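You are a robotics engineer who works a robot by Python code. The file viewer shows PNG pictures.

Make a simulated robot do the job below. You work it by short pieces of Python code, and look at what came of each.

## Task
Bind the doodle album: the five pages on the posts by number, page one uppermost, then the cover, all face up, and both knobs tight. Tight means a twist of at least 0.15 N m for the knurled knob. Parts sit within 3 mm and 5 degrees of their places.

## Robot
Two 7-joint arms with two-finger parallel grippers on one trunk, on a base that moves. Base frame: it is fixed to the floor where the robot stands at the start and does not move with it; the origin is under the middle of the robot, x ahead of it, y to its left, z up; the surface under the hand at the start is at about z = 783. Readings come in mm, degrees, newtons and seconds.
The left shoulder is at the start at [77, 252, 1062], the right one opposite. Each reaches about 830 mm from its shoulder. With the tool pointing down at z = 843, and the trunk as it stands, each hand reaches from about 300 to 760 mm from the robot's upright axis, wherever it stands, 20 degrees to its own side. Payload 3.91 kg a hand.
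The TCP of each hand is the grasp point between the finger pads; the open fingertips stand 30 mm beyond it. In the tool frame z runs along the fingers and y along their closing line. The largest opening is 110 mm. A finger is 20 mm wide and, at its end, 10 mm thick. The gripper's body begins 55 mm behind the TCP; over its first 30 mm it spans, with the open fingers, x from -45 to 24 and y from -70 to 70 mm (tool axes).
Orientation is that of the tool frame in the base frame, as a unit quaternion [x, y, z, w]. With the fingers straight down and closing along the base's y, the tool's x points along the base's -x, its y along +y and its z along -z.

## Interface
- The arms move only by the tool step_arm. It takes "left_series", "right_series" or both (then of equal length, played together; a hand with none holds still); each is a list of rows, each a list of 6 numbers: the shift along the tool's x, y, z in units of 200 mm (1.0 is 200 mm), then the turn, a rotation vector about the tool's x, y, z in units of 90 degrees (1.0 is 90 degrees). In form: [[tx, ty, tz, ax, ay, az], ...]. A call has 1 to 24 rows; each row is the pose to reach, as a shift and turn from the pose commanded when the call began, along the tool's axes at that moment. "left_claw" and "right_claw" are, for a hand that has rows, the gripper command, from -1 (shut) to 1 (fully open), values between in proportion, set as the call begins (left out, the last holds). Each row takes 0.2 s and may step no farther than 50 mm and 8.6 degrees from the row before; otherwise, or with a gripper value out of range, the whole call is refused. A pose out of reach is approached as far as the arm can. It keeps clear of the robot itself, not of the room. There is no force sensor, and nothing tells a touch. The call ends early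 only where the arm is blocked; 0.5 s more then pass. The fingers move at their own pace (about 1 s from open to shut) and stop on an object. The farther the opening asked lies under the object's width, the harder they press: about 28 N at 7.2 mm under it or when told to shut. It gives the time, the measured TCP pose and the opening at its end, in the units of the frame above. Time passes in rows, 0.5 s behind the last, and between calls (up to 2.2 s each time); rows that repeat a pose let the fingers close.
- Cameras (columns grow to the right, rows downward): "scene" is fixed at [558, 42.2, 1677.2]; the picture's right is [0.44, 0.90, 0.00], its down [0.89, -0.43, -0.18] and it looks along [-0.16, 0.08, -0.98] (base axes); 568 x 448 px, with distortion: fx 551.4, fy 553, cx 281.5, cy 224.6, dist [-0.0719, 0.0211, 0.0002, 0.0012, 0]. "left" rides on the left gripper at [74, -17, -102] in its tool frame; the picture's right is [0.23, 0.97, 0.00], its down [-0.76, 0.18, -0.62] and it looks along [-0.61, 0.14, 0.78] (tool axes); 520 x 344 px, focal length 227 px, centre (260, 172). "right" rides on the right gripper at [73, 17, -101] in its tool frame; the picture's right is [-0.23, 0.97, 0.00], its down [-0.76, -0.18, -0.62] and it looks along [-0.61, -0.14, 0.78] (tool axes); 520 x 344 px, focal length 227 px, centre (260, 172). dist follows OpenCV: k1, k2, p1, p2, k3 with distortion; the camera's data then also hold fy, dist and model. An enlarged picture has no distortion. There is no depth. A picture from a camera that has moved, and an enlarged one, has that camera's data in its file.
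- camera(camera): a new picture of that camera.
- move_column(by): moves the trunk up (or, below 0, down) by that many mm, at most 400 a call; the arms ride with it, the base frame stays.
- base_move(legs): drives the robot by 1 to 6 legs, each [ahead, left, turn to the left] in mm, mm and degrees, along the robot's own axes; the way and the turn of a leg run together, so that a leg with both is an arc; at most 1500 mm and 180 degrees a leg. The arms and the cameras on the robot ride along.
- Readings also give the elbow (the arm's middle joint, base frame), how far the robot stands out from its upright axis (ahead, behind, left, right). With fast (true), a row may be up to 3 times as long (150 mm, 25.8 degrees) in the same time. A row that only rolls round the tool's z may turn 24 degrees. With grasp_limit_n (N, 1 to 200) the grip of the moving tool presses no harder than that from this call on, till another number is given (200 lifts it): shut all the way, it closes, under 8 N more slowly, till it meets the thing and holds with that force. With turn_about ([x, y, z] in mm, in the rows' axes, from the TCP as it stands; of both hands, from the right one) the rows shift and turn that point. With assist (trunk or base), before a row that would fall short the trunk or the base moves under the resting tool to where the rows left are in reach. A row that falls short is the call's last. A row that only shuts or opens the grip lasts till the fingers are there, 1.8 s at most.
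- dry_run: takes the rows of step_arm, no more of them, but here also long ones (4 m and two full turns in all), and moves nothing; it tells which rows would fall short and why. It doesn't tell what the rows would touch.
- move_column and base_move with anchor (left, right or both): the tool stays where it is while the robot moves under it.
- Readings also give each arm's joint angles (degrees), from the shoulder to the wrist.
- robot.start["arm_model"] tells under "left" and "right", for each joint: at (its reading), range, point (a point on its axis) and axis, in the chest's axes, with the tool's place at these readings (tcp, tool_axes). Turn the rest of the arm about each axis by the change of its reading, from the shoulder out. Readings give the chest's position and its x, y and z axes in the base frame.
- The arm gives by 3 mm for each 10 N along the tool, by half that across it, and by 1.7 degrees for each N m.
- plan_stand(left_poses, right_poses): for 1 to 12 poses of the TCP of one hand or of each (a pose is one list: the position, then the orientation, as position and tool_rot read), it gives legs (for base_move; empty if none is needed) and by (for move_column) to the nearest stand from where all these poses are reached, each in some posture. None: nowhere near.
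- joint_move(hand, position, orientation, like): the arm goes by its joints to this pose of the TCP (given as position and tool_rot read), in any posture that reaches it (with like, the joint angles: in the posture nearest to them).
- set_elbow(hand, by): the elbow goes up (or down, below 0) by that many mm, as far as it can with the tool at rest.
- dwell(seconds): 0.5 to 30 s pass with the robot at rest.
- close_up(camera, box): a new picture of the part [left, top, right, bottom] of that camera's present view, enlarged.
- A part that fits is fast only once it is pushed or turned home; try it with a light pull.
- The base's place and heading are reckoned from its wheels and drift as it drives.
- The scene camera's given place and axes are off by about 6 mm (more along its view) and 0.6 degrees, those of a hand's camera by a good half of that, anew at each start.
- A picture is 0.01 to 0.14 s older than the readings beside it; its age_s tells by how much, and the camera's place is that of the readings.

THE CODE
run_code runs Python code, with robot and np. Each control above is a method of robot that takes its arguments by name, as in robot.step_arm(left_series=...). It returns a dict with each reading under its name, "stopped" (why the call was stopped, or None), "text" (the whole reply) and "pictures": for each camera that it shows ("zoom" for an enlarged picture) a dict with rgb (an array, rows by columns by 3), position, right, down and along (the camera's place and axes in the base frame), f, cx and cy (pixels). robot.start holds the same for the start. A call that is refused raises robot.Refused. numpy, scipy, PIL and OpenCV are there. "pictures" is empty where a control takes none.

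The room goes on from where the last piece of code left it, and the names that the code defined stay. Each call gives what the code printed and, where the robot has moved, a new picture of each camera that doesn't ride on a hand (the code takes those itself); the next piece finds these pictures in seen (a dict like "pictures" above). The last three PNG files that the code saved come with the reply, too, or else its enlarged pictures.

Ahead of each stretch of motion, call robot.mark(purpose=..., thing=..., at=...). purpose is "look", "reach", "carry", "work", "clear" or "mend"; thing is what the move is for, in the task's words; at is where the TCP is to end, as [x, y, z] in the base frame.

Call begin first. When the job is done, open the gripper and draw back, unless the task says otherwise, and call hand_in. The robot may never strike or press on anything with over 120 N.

Request:
begin()

```text
The code runs in /workdir/runs/start0.
time: 0.0
left_position: [492.8, 331.0, 1115.2]
left_tool_rot: [0.001, 1.0, -0.001, 0.001]
left_opening: 110.0
left_joint angles: [4.1, 136.5, 41.6, 92.3, 129.8, -91.4, 30.6]
left_elbow: [217.0, 468.8, 1276.2]
right_position: [416.3, -110.3, 1110.4]
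right_tool_rot: [0.0, 1.0, 0.001, 0.0]
right_opening: 110.1
right_joint angles: [138.1, 27.2, -66.2, 104.6, -66.4, 115.2, -94.2]
right_elbow: [368.0, -381.1, 1161.0]
trunk travel left (down, up): [-325.0, 189.0]
robot x, y, heading: [-1.0, -2.1, 0.1]
stands out: [543.0, 311.0, 548.0, 451.0]
chest position: [60.5, 0.3, 1073.0]
chest axes: [[0.8457, 0.0, -0.5337], [0.0, 1.0, 0.0], [0.5337, 0.0, 0.8457]]
at 0 s; pictures: scene
```

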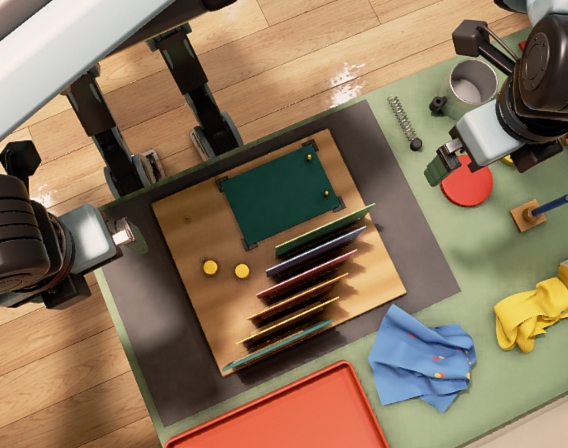

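```python
from PIL import Image
import json
print({k:v for k,v in robot.start.items() if k not in('pictures','arm_model','text')})
print(robot.start['arm_model'])
def sv(p,name,scale=1):
    im=Image.fromarray(np.asarray(p['rgb']).astype(np.uint8))
    if scale!=1: im=im.resize((int(im.width*scale),int(im.height*scale)),Image.LANCZOS)
    im.save(name)
r=robot.close_up(camera='scene',box=[140,110,420,390]); print(r['text']); z0=r['pictures']['zoom']; sv(z0,'z0.png')
print({k:v for k,v in z0.items() if k!='rgb'}, z0['rgb'].shape)
l=robot.camera(camera='left')['pictures']['left']; sv(l,'l.png',2)
rr=robot.camera(camera='right')['pictures']['right']; sv(rr,'r.png',2)
print({k:v for k,v in l.items() if k!='rgb'})
```

```text
{'stopped': None, 'time': 0.0, 'left_position': [492.8, 331.0, 1115.2], 'left_tool_rot': [0.001, 1.0, -0.001, 0.001], 'left_opening': 110.0, 'left_joint angles': [4.1, 136.5, 41.6, 92.3, 129.8, -91.4, 30.6], 'left_elbow': [217.0, 468.8, 1276.2], 'right_position': [416.3, -110.3, 1110.4], 'right_tool_rot': [0.0, 1.0, 0.001, 0.0], 'right_opening': 110.1, 'right_joint angles': [138.1, 27.2, -66.2, 104.6, -66.4, 115.2, -94.2], 'right_elbow': [368.0, -381.1, 1161.0], 'trunk travel left (down, up)': [-325.0, 189.0], 'robot x, y, heading': [-1.0, -2.1, 0.1], 'stands out': [543.0, 311.0, 548.0, 451.0], 'chest position': [60.5, 0.3, 1073.0], 'chest axes': [[0.8457, 0.0, -0.5337], [0.0, 1.0, 0.0], [0.5337, 0.0, 0.8457]]}
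{'left': {'at': [4.11, 136.47, 41.64, 92.3, 129.83, -91.43, 30.62], 'range': [[-66.0, 170.0], [-23.0, 147.0], [-147.0, 147.0], [2.0, 144.0], [-164.0, 164.0], [-115.0, 115.0], [-172.0, 172.0]], 'point': [[20.0, 182.0, 0.0], [20.0, 252.0, 0.0], [14.8, 320.8, 72.2], [24.1, 466.7, 256.0], [93.6, 436.8, 325.5], [242.7, 330.4, 425.9], [272.1, 330.5, 379.4]], 'axis': [[0.0, -1.0, 0.0], [0.9974, 0.0, 0.0717], [0.052, -0.6887, -0.7232], [0.6997, 0.5418, -0.4657], [-0.714, 0.509, -0.4807], [-0.4302, -0.8607, -0.2724], [-0.5344, -0.0004, 0.8452]], 'slides': [False, False, False, False, False, False, False], 'tcp': [344.2, 330.5, 265.3], 'tool_axes': [[-0.8452, -0.0002, -0.5344], [-0.0004, 1.0, 0.0002], [0.5344, 0.0004, -0.8452]]}, 'right': {'at': [138.08, 27.24, -66.16, 104.61, -66.43, 115.16, -94.21], 'range': [[-66.0, 170.0], [-23.0, 147.0], [-147.0, 147.0], [2.0, 144.0], [-164.0, 164.0], [-115.0, 115.0], [-172.0, 172.0]], 'point': [[20.0, -182.0, 0.0], [20.0, -252.0, 0.0], [79.3, -297.7, 66.0], [217.0, -379.9, 237.6], [217.4, -298.4, 300.1], [181.9, -109.9, 382.9], [211.2, -109.8, 336.3]], 'axis': [[0.0, -1.0, 0.0], [0.7441, 0.0, -0.6681], [0.594, -0.4578, 0.6615], [-0.8042, -0.3594, 0.4734], [-0.1701, 0.9024, 0.396], [-0.8435, 0.0744, -0.5319], [0.5334, 0.0005, -0.8458]], 'slides': [False, False, False, False, False, False, False], 'tcp': [283.2, -109.8, 222.1], 'tool_axes': [[-0.8458, 0.001, -0.5334], [0.0005, 1.0, 0.001], [0.5334, 0.0005, -0.8458]]}}
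1.58 times; it has an f, cx and cy of its own
{'position': array([ 558. ,   42.2, 1677.2]), 'right': array([0.4353, 0.9003, 0.    ]), 'down': array([ 0.8858, -0.4282, -0.1788]), 'along': array([-0.161 ,  0.0778, -0.9839]), 'f': 873.5, 'cx': 286.7, 'cy': 182.4, 'age_s': 0.04} (447, 568, 3)
{'position': array([ 418.8,  313.4, 1215.7]), 'right': array([-0.2266,  0.974 ,  0.0013]), 'down': array([0.7621, 0.1765, 0.6228]), 'along': array([ 0.6064,  0.1422, -0.7824]), 'f': 226.6, 'cx': 260.0, 'cy': 172.0, 'age_s': 0.044}
at 0 s; pictures: z0.png, l.png, r.png
```

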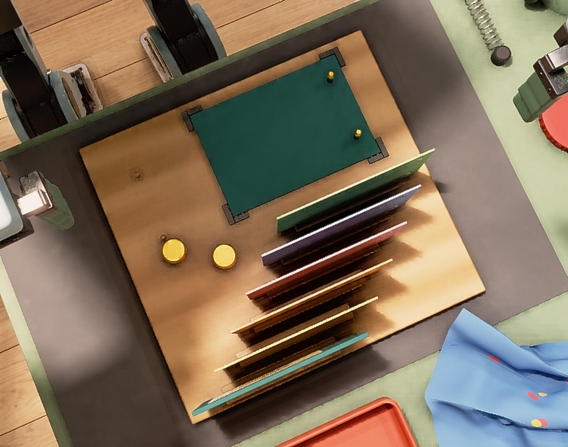

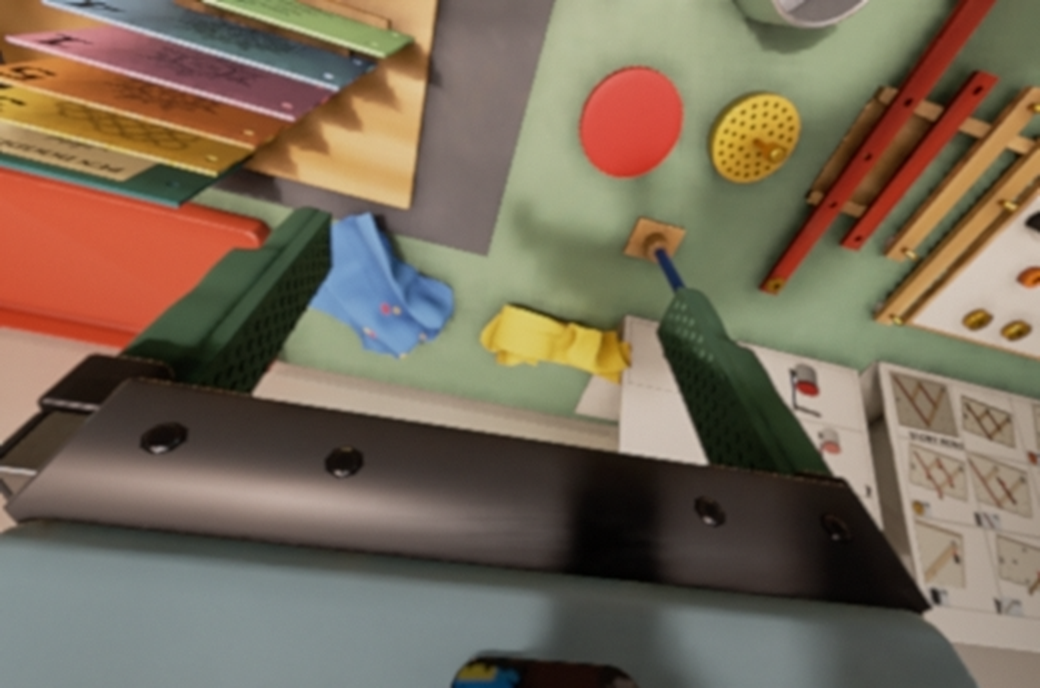

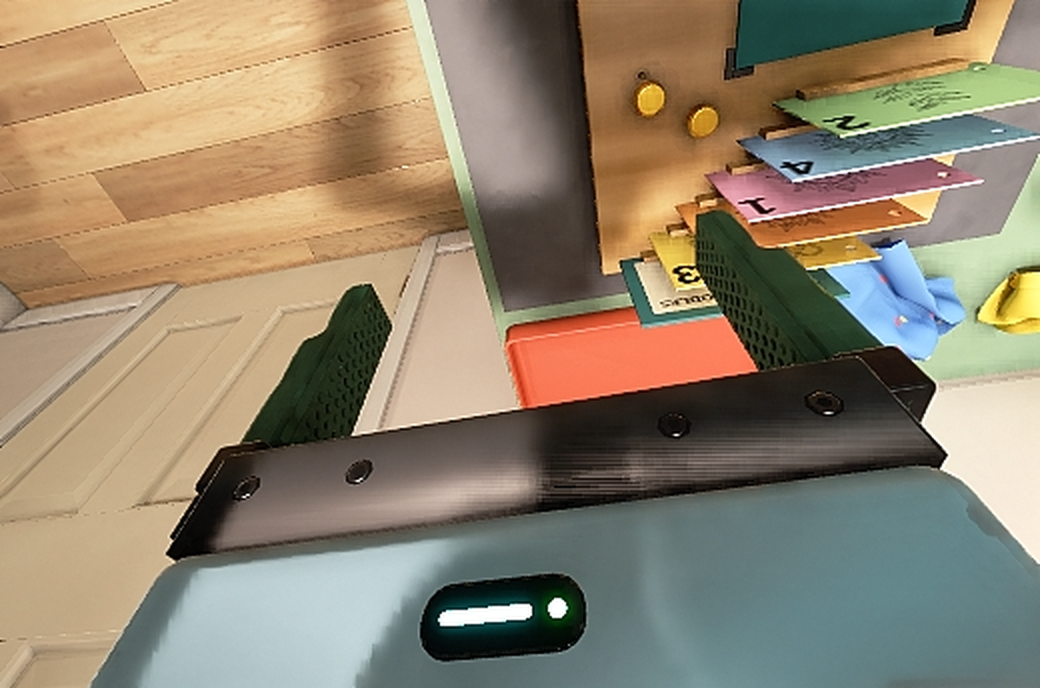

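```python
def cu(cam,box,name=None):
    p=robot.close_up(camera=cam,box=box)['pictures']['zoom']
    if name: sv(p,name,1 if cam=='scene' else 1.6)
    return p
a=cu('right',[300,10,520,170],'a.png'); print(a['rgb'].shape)
b=cu('left',[0,0,220,130],'b.png')
c=cu('scene',[210,130,350,250],'c.png'); sv(c,'c.png',2)
```

```text
(344, 520, 3)
at 0 s; pictures: a.png, b.png, c.png
```

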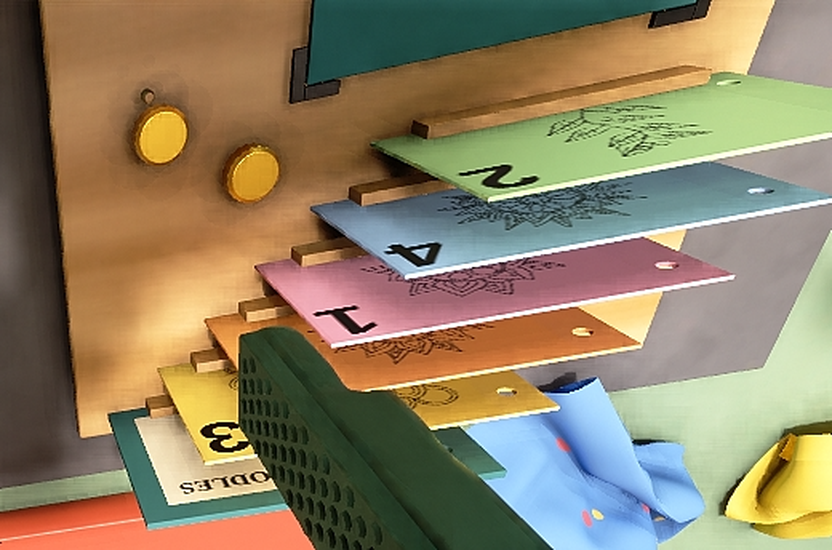

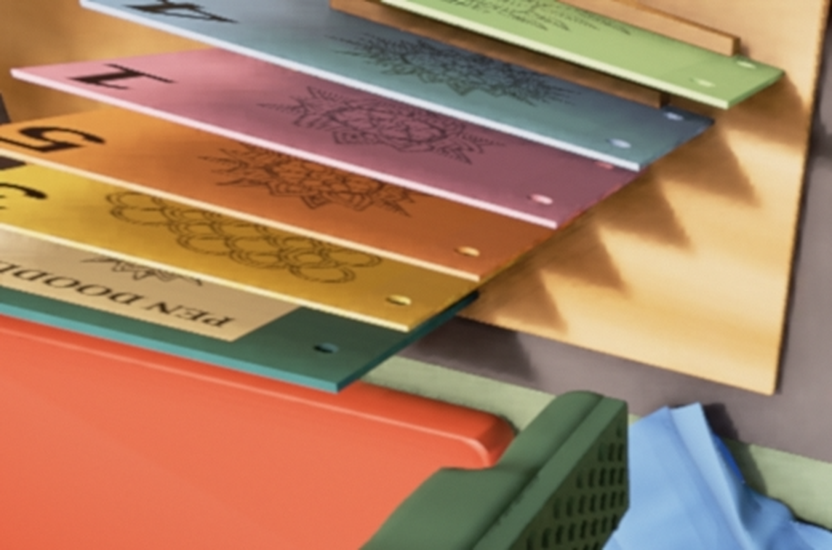

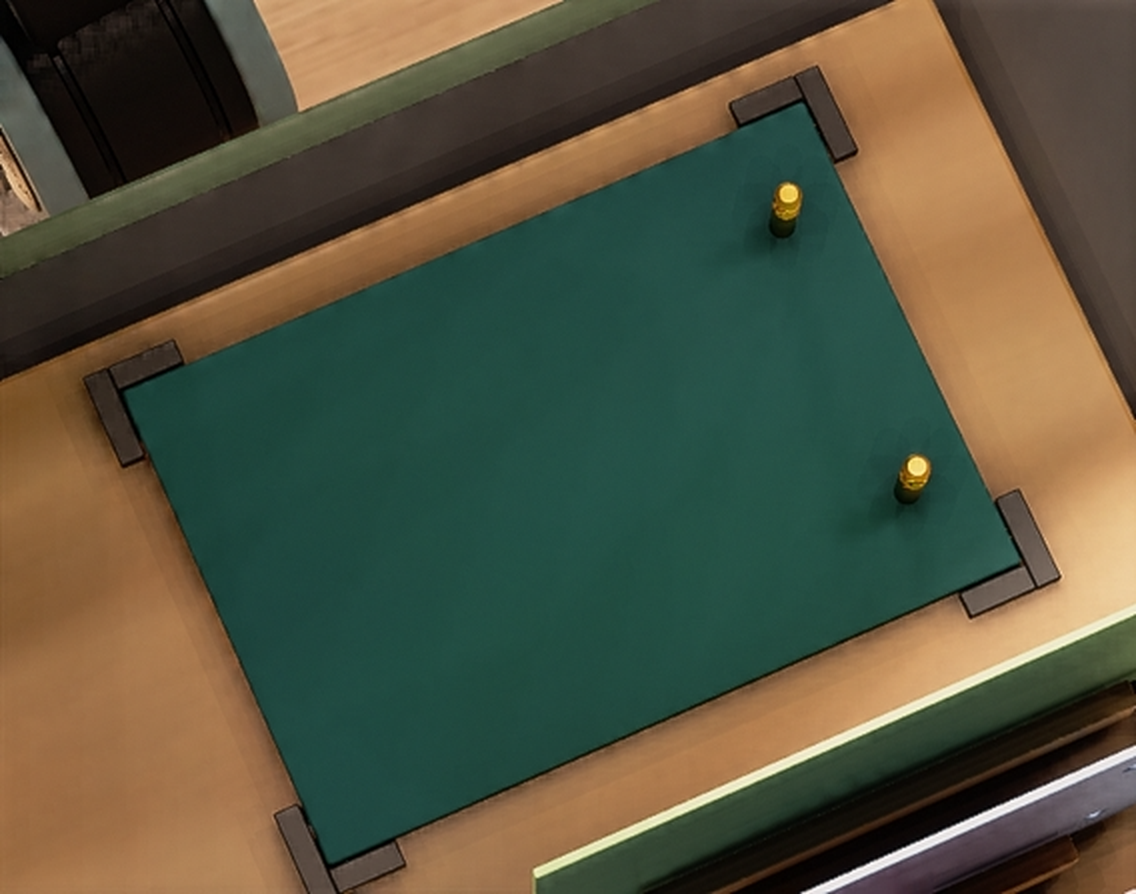

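```python
def cu(cam,box,name=None,s=None):
    p=robot.close_up(camera=cam,box=box)['pictures']['zoom']
    if name: sv(p,name,s or 2)
    return p
s_post=cu('scene',[270,135,365,210],'a.png')
s_knob=cu('scene',[185,235,280,310],'b.png')
s_left=cu('scene',[300,190,395,265],'c.png')
for p in (s_post,s_knob,s_left): print({k:v for k,v in p.items() if k!='rgb'})
```

```text
{'position': array([ 558. ,   42.2, 1677.2]), 'right': array([0.4353, 0.9003, 0.    ]), 'down': array([ 0.8858, -0.4282, -0.1788]), 'along': array([-0.161 ,  0.0778, -0.9839]), 'f': 3281.0, 'cx': 69.2, 'cy': 533.2, 'age_s': 0.04}
{'position': array([ 558. ,   42.2, 1677.2]), 'right': array([0.4353, 0.9003, 0.    ]), 'down': array([ 0.8858, -0.4282, -0.1788]), 'along': array([-0.161 ,  0.0778, -0.9839]), 'f': 3281.0, 'cx': 576.8, 'cy': -61.9, 'age_s': 0.04}
{'position': array([ 558. ,   42.2, 1677.2]), 'right': array([0.4353, 0.9003, 0.    ]), 'down': array([ 0.8858, -0.4282, -0.1788]), 'along': array([-0.161 ,  0.0778, -0.9839]), 'f': 3284.6, 'cx': -110.4, 'cy': 206.0, 'age_s': 0.04}
at 0 s; pictures: a.png, b.png, c.png
```

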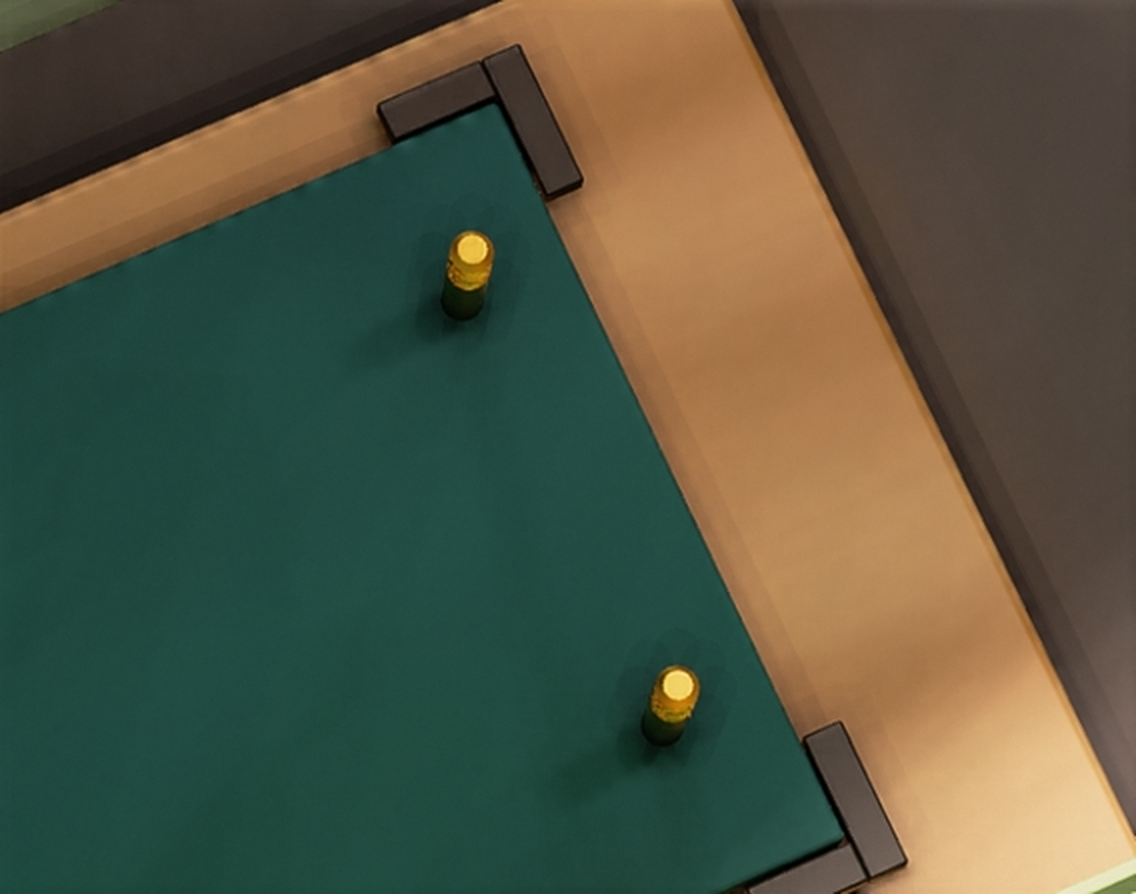

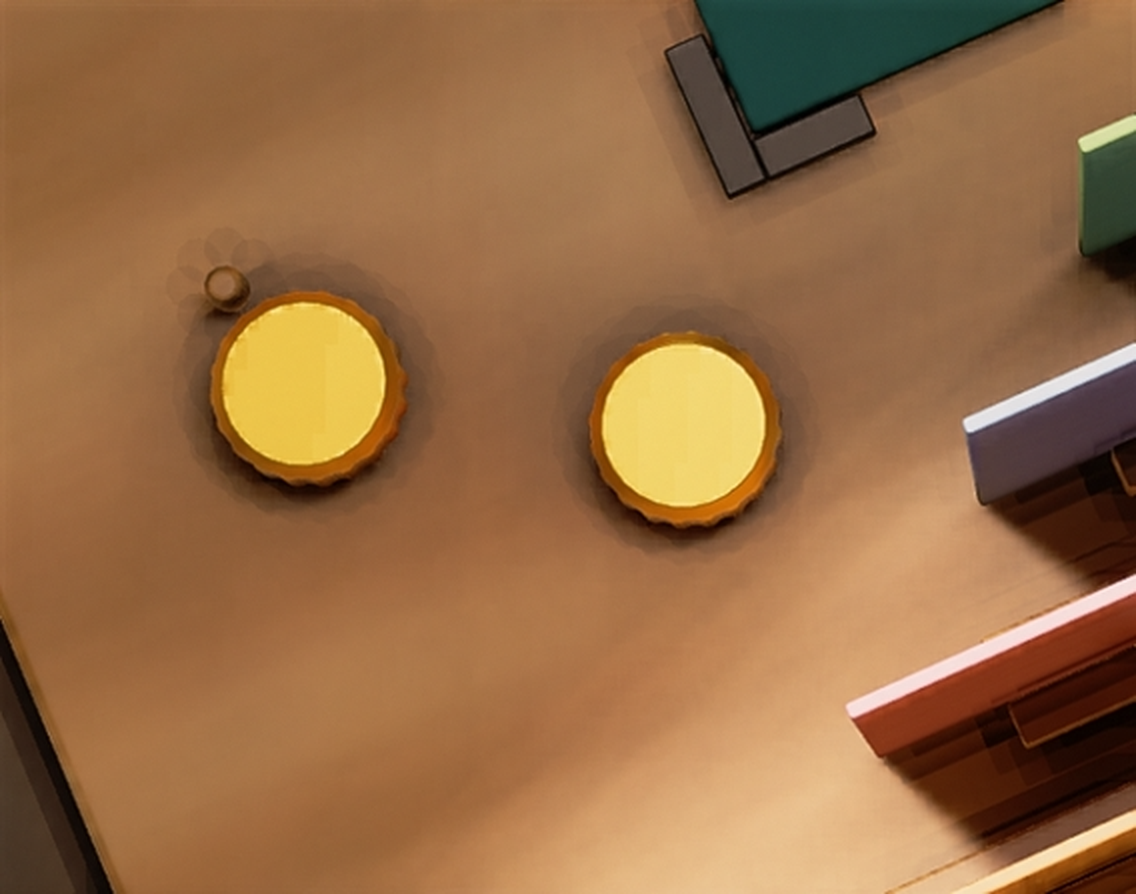

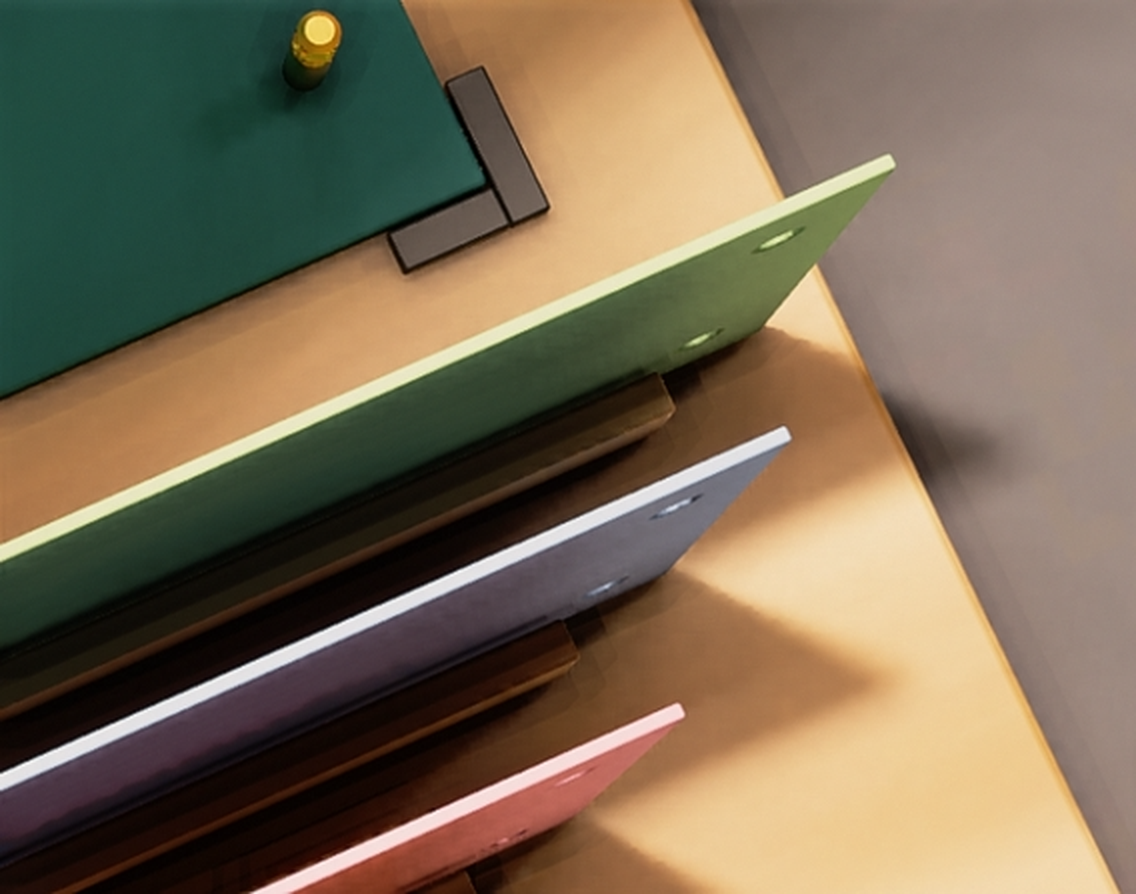

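```python
s_r2=cu('scene',[210,305,305,380],'a.png')
s_l2=cu('scene',[290,260,385,335],'b.png')
s_b=cu('scene',[150,165,245,240],'c.png')
```

```text
at 0 s; pictures: a.png, b.png, c.png
```

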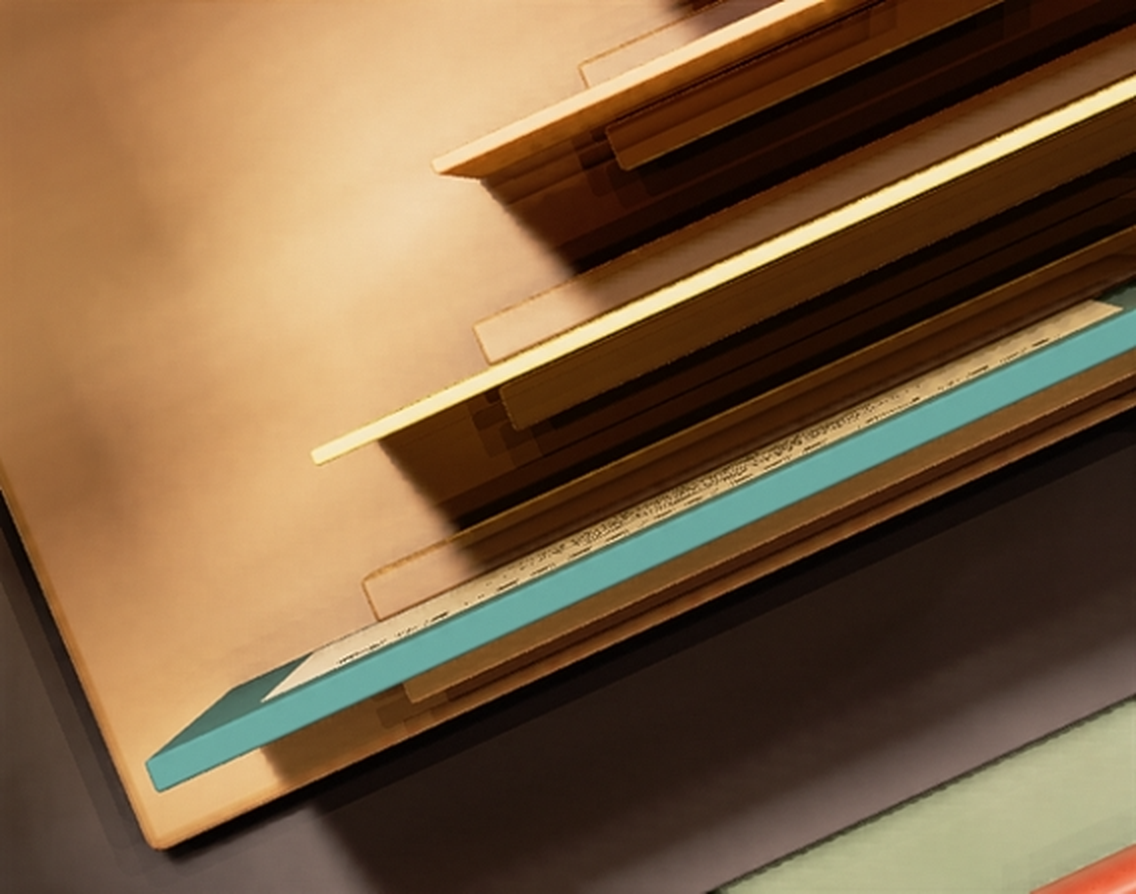

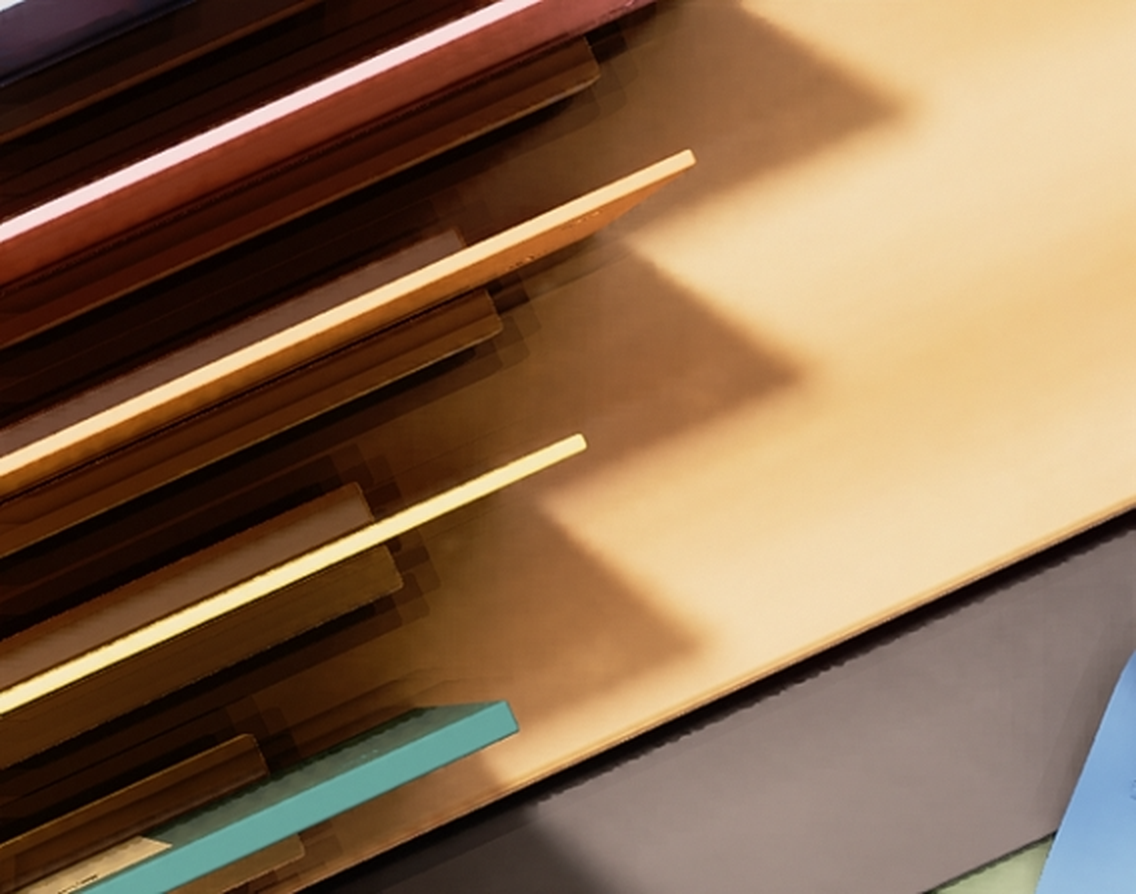

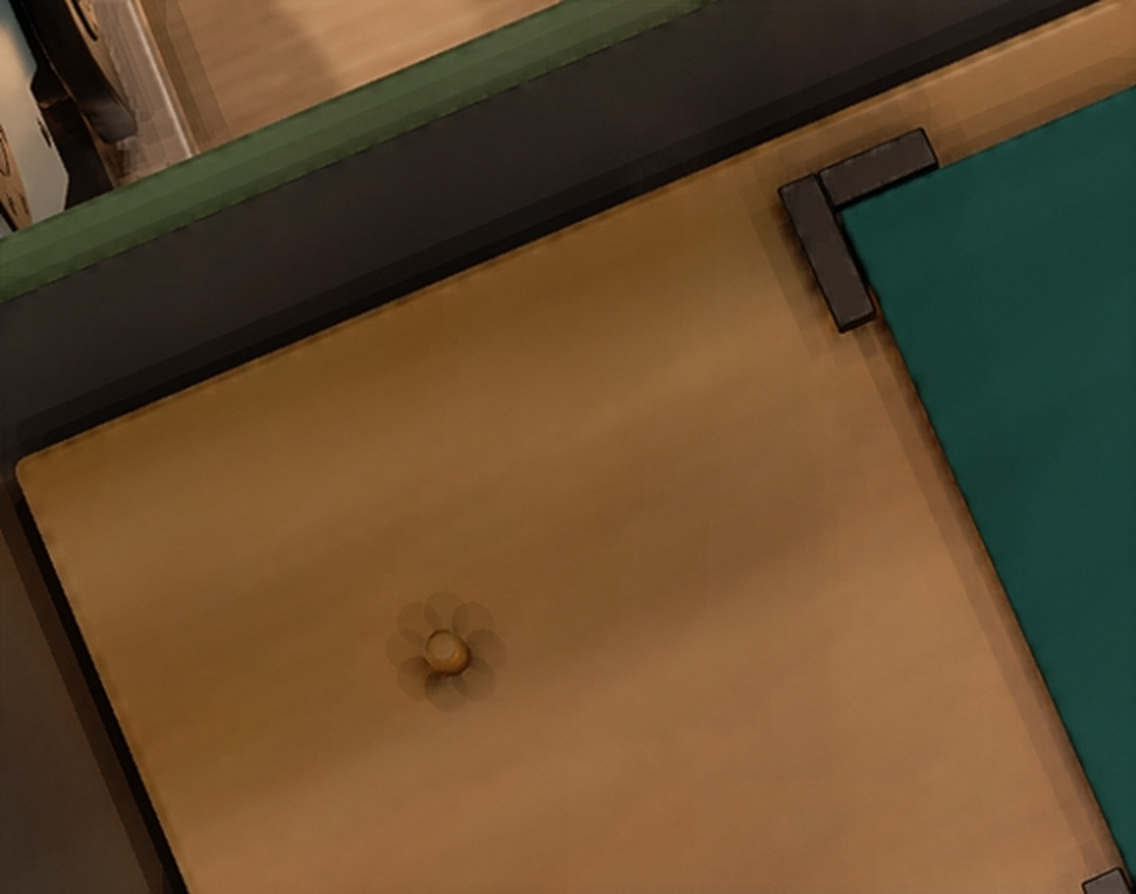

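```python
r_1=cu('right',[300,20,450,120],'a.png')
r_2=cu('right',[420,0,520,140],'b.png')
l_1=cu('left',[60,0,220,106],'c.png')
for p in (r_1,r_2,l_1): print({k:v for k,v in p.items() if k!='rgb'},p['rgb'].shape)
```

```text
{'position': array([ 345.7,  -92.6, 1210.3]), 'right': array([2.282e-01, 9.736e-01, 1.000e-04]), 'down': array([ 0.7619, -0.1786,  0.6225]), 'along': array([ 0.6061, -0.1421, -0.7826]), 'f': 779.5, 'cx': -135.6, 'cy': 522.9, 'age_s': 0.043} (344, 520, 3)
{'position': array([ 345.7,  -92.6, 1210.3]), 'right': array([2.282e-01, 9.736e-01, 1.000e-04]), 'down': array([ 0.7619, -0.1786,  0.6225]), 'along': array([ 0.6061, -0.1421, -0.7826]), 'f': 556.8, 'cx': -118.9, 'cy': 422.6, 'age_s': 0.043} (344, 520, 3)
{'position': array([ 418.8,  313.4, 1215.7]), 'right': array([-0.2266,  0.974 ,  0.0013]), 'down': array([0.7621, 0.1765, 0.6228]), 'along': array([ 0.6064,  0.1422, -0.7824]), 'f': 735.4, 'cx': 649.4, 'cy': 558.2, 'age_s': 0.044} (344, 520, 3)
at 0 s; pictures: a.png, b.png, c.png
```

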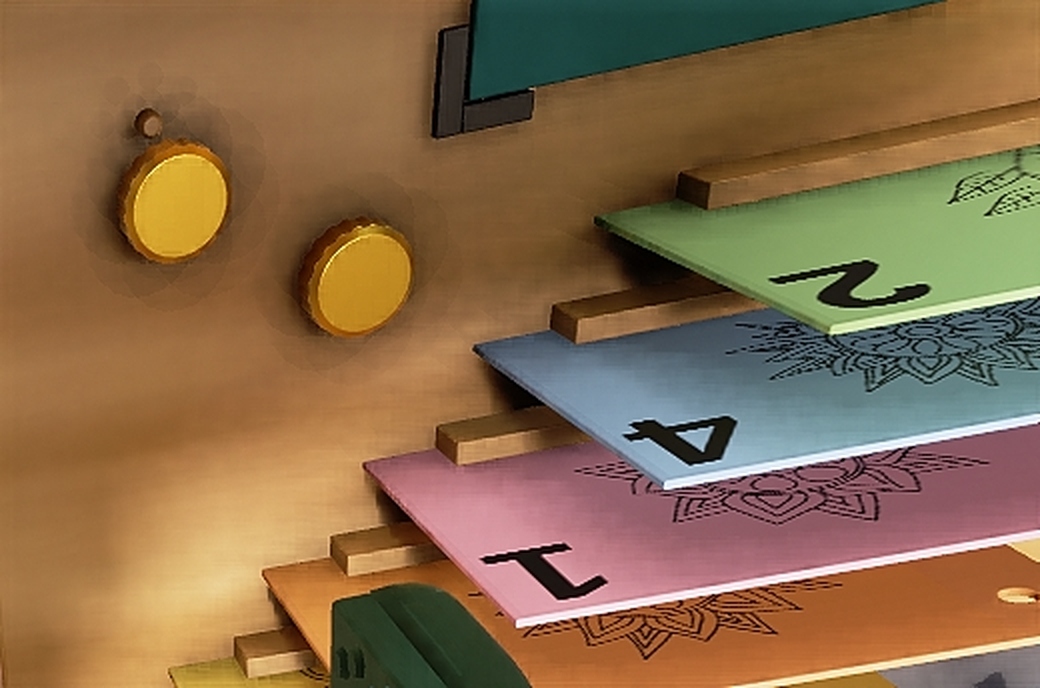

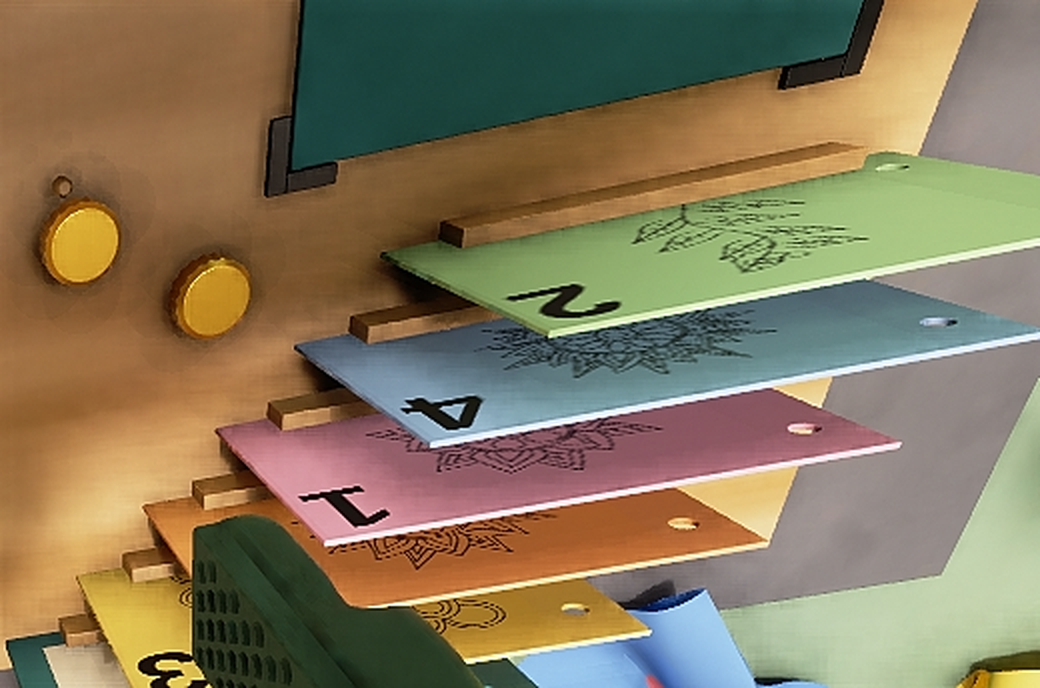

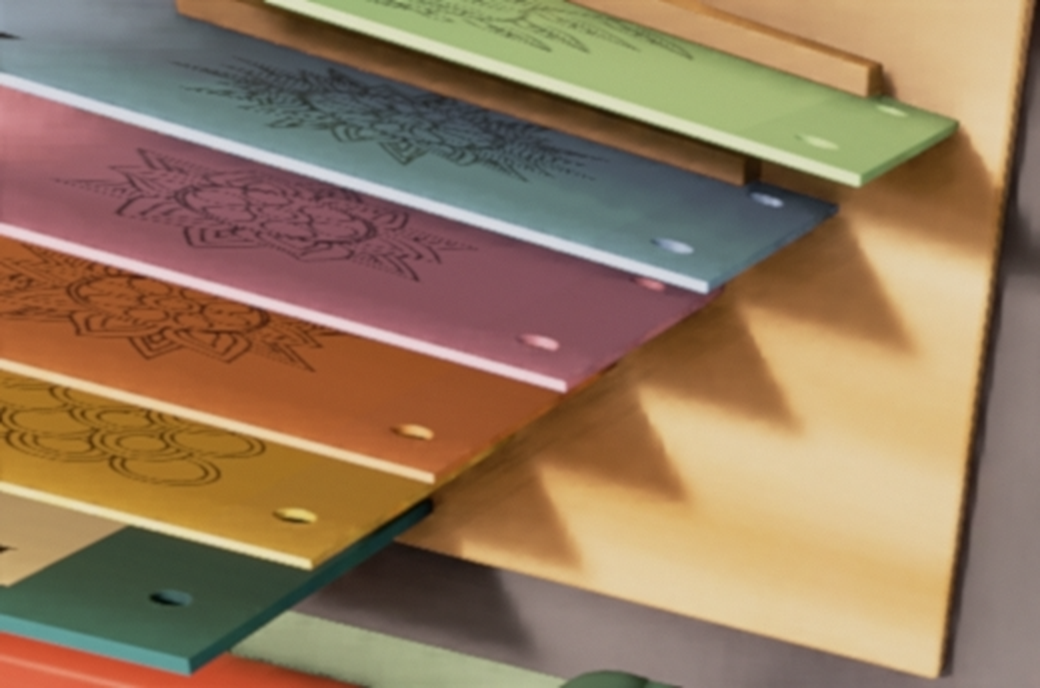

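```python
from scipy.spatial.transform import Rotation as Rot
from scipy.optimize import least_squares
np.set_printoptions(precision=2,suppress=True,linewidth=160)
def ray(p,u,v,s=2):
    d=np.array(p['right'])*(u/s-p['cx'])/p['f']+np.array(p['down'])*(v/s-p['cy'])/p['f']+np.array(p['along'])
    return np.array(p['position'],float),d/np.linalg.norm(d)
def tri(*obs):
    A=np.zeros((3,3));b=np.zeros(3);R=[ray(*o) for o in obs]
    for o,d in R:
        M=np.eye(3)-np.outer(d,d);A+=M;b+=M@o
    X=np.linalg.solve(A,b)
    return X,np.array([np.linalg.norm(np.cross(X-o,d)) for o,d in R])
def onz(p,u,v,z,s=2):
    o,d=ray(p,u,v,s);return o+d*(z-o[2])/d[2]
def proj(p,X,s=2):
    d=np.asarray(X,float)-p['position'];w=d@p['along']
    return np.stack([(d@p['right']/w*p['f']+p['cx'])*s,(d@p['down']/w*p['f']+p['cy'])*s],-1)
OB={
'g_TR':[(s_knob,1082,146),(r_1,832,333)],
'b_TR':[(s_knob,966,426),(r_1,665,486)],
'p_TR':[(s_knob,849,711),(r_1,518,624)],
'g_TL':[(s_left,892,161),(l_1,860,180)],
'b_TL':[(s_left,788,433),(l_1,708,287)],
'p_TL':[(s_left,682,710),(l_1,566,387),(r_2,901,445)],
'o_TL':[(s_l2,692,157),(l_1,434,479),(r_2,768,543)],
'y_TL':[(s_l2,584,441),(l_1,312,564),(r_2,650,632)],
'c_TLf':[(s_l2,505,701),(l_1,190,658)],
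'g_BRback':[(s_knob,1083,256),(r_1,597,224)],
'b_BRback':[(s_knob,982,504),(r_1,474,351)],
'p_BRback':[(s_knob,881,757),(r_1,363,470)],
'g_BLback':[(s_left,761,329),(l_1,957,131)],
'knobA':[(s_knob,304,383),(r_1,180,206)],
'knobB':[(s_knob,684,426),(r_1,364,284)],
'peg':[(s_knob,226,285),(r_1,149,125)],
'base_FR':[(s_knob,757,131),(r_1,469,99)],
'guide_FR':[(s_knob,730,196),(r_1,438,136)],
'g_holeU':[(s_left,777,240),(l_1,816,141)],
'g_holeL':[(s_left,700,340),(l_1,888,109),(r_2,892,167)],
'b_holeU':[(s_left,677,507),(l_1,671,245),(r_2,938,322)],
'b_holeL':[(s_left,603,589),(l_1,765,200)],
}
for k,o in OB.items(): print(k,*tri(*o))
```

```text
g_TR [459.72  80.07 918.41] [0.99 0.99]
b_TR [482.42  54.65 917.62] [0.19 0.19]
p_TR [505.46  29.36 917.  ] [1.36 1.36]
g_TL [465.51 241.04 899.1 ] [4.62 4.62]
b_TL [489.59 214.07 899.89] [4.38 4.38]
p_TL [514.85 186.83 903.68] [5.13 3.74 2.92]
o_TL [538.32 160.05 903.84] [4.6  3.56 2.06]
y_TL [561.82 133.54 904.17] [4.12 3.29 1.54]
c_TLf [583.97 110.25 911.42] [3.3 3.3]
g_BRback [460.3   79.   825.43] [0.45 0.45]
b_BRback [482.97  53.91 823.8 ] [0.49 0.49]
p_BRback [506.23  28.78 822.8 ] [1.29 1.29]
g_BLback [466.26 240.15 796.73] [5.08 5.08]
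knobA [432.55 -16.52 843.44] [1.64 1.64]
knobB [458.31  23.96 837.56] [0.87 0.87]
peg [416.46 -20.9  840.08] [1.21 1.21]
base_FR [427.69  47.71 831.13] [0.37 0.37]
guide_FR [433.54  41.28 831.26] [0.13 0.13]
g_holeU [464.97 228.34 877.98] [3.84 3.84]
g_holeL [466.76 227.56 820.34] [5.53 3.81 4.2 ]
b_holeU [490.58 201.27 884.13] [4.66 3.24 3.27]
b_holeL [489.11 200.85 812.45] [3.83 3.83]
at 0 s; pictures: none, as the robot has not moved
```

```python
s_gl=cu('scene',[410,115,505,190],'a.png')
s_gr=cu('scene',[70,195,165,270],'b.png')
r_f=cu('right',[60,90,480,344],'c.png')
for p,T in ((s_gl,np.array([492.8,331,1115.2])),(s_gr,np.array([416.3,-110.3,1110.4]))):
    for sy in(-1,1):
        print([proj(p,T+np.array([dx,sy*dy,-30])) for dx in(-10,10) for dy in(55,65)])
T=np.array([416.3,-110.3,1110.4])
for sy in(-1,1):
    print([proj(r_f,T+np.array([dx,sy*dy,-30])) for dx in(-10,10) for dy in(55,65)])
```

```text
[array([361.31, 655.65]), array([269.03, 699.85]), array([463.05, 839.26]), array([370.42, 883.93])]
[array([1361.05,  176.73]), array([1450.58,  133.84]), array([1466.6,  355.3]), array([1556.46,  311.97])]
[array([-234.66, 1015.94]), array([-335.89, 1063.26]), array([-154.74, 1212.49]), array([-256.41, 1260.32])]
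[array([861.68, 503.57]), array([959.81, 457.71]), array([946.34, 694.57]), array([1044.88,  648.22])]
[array([280.24, 180.09]), array([245.88, 187.54]), array([312.37, 239.43]), array([280.29, 245.8 ])]
[array([706.59,  87.62]), array([750.37,  78.13]), array([706.58, 161.07]), array([746.67, 153.1 ])]
at 0 s; pictures: a.png, b.png, c.png
```

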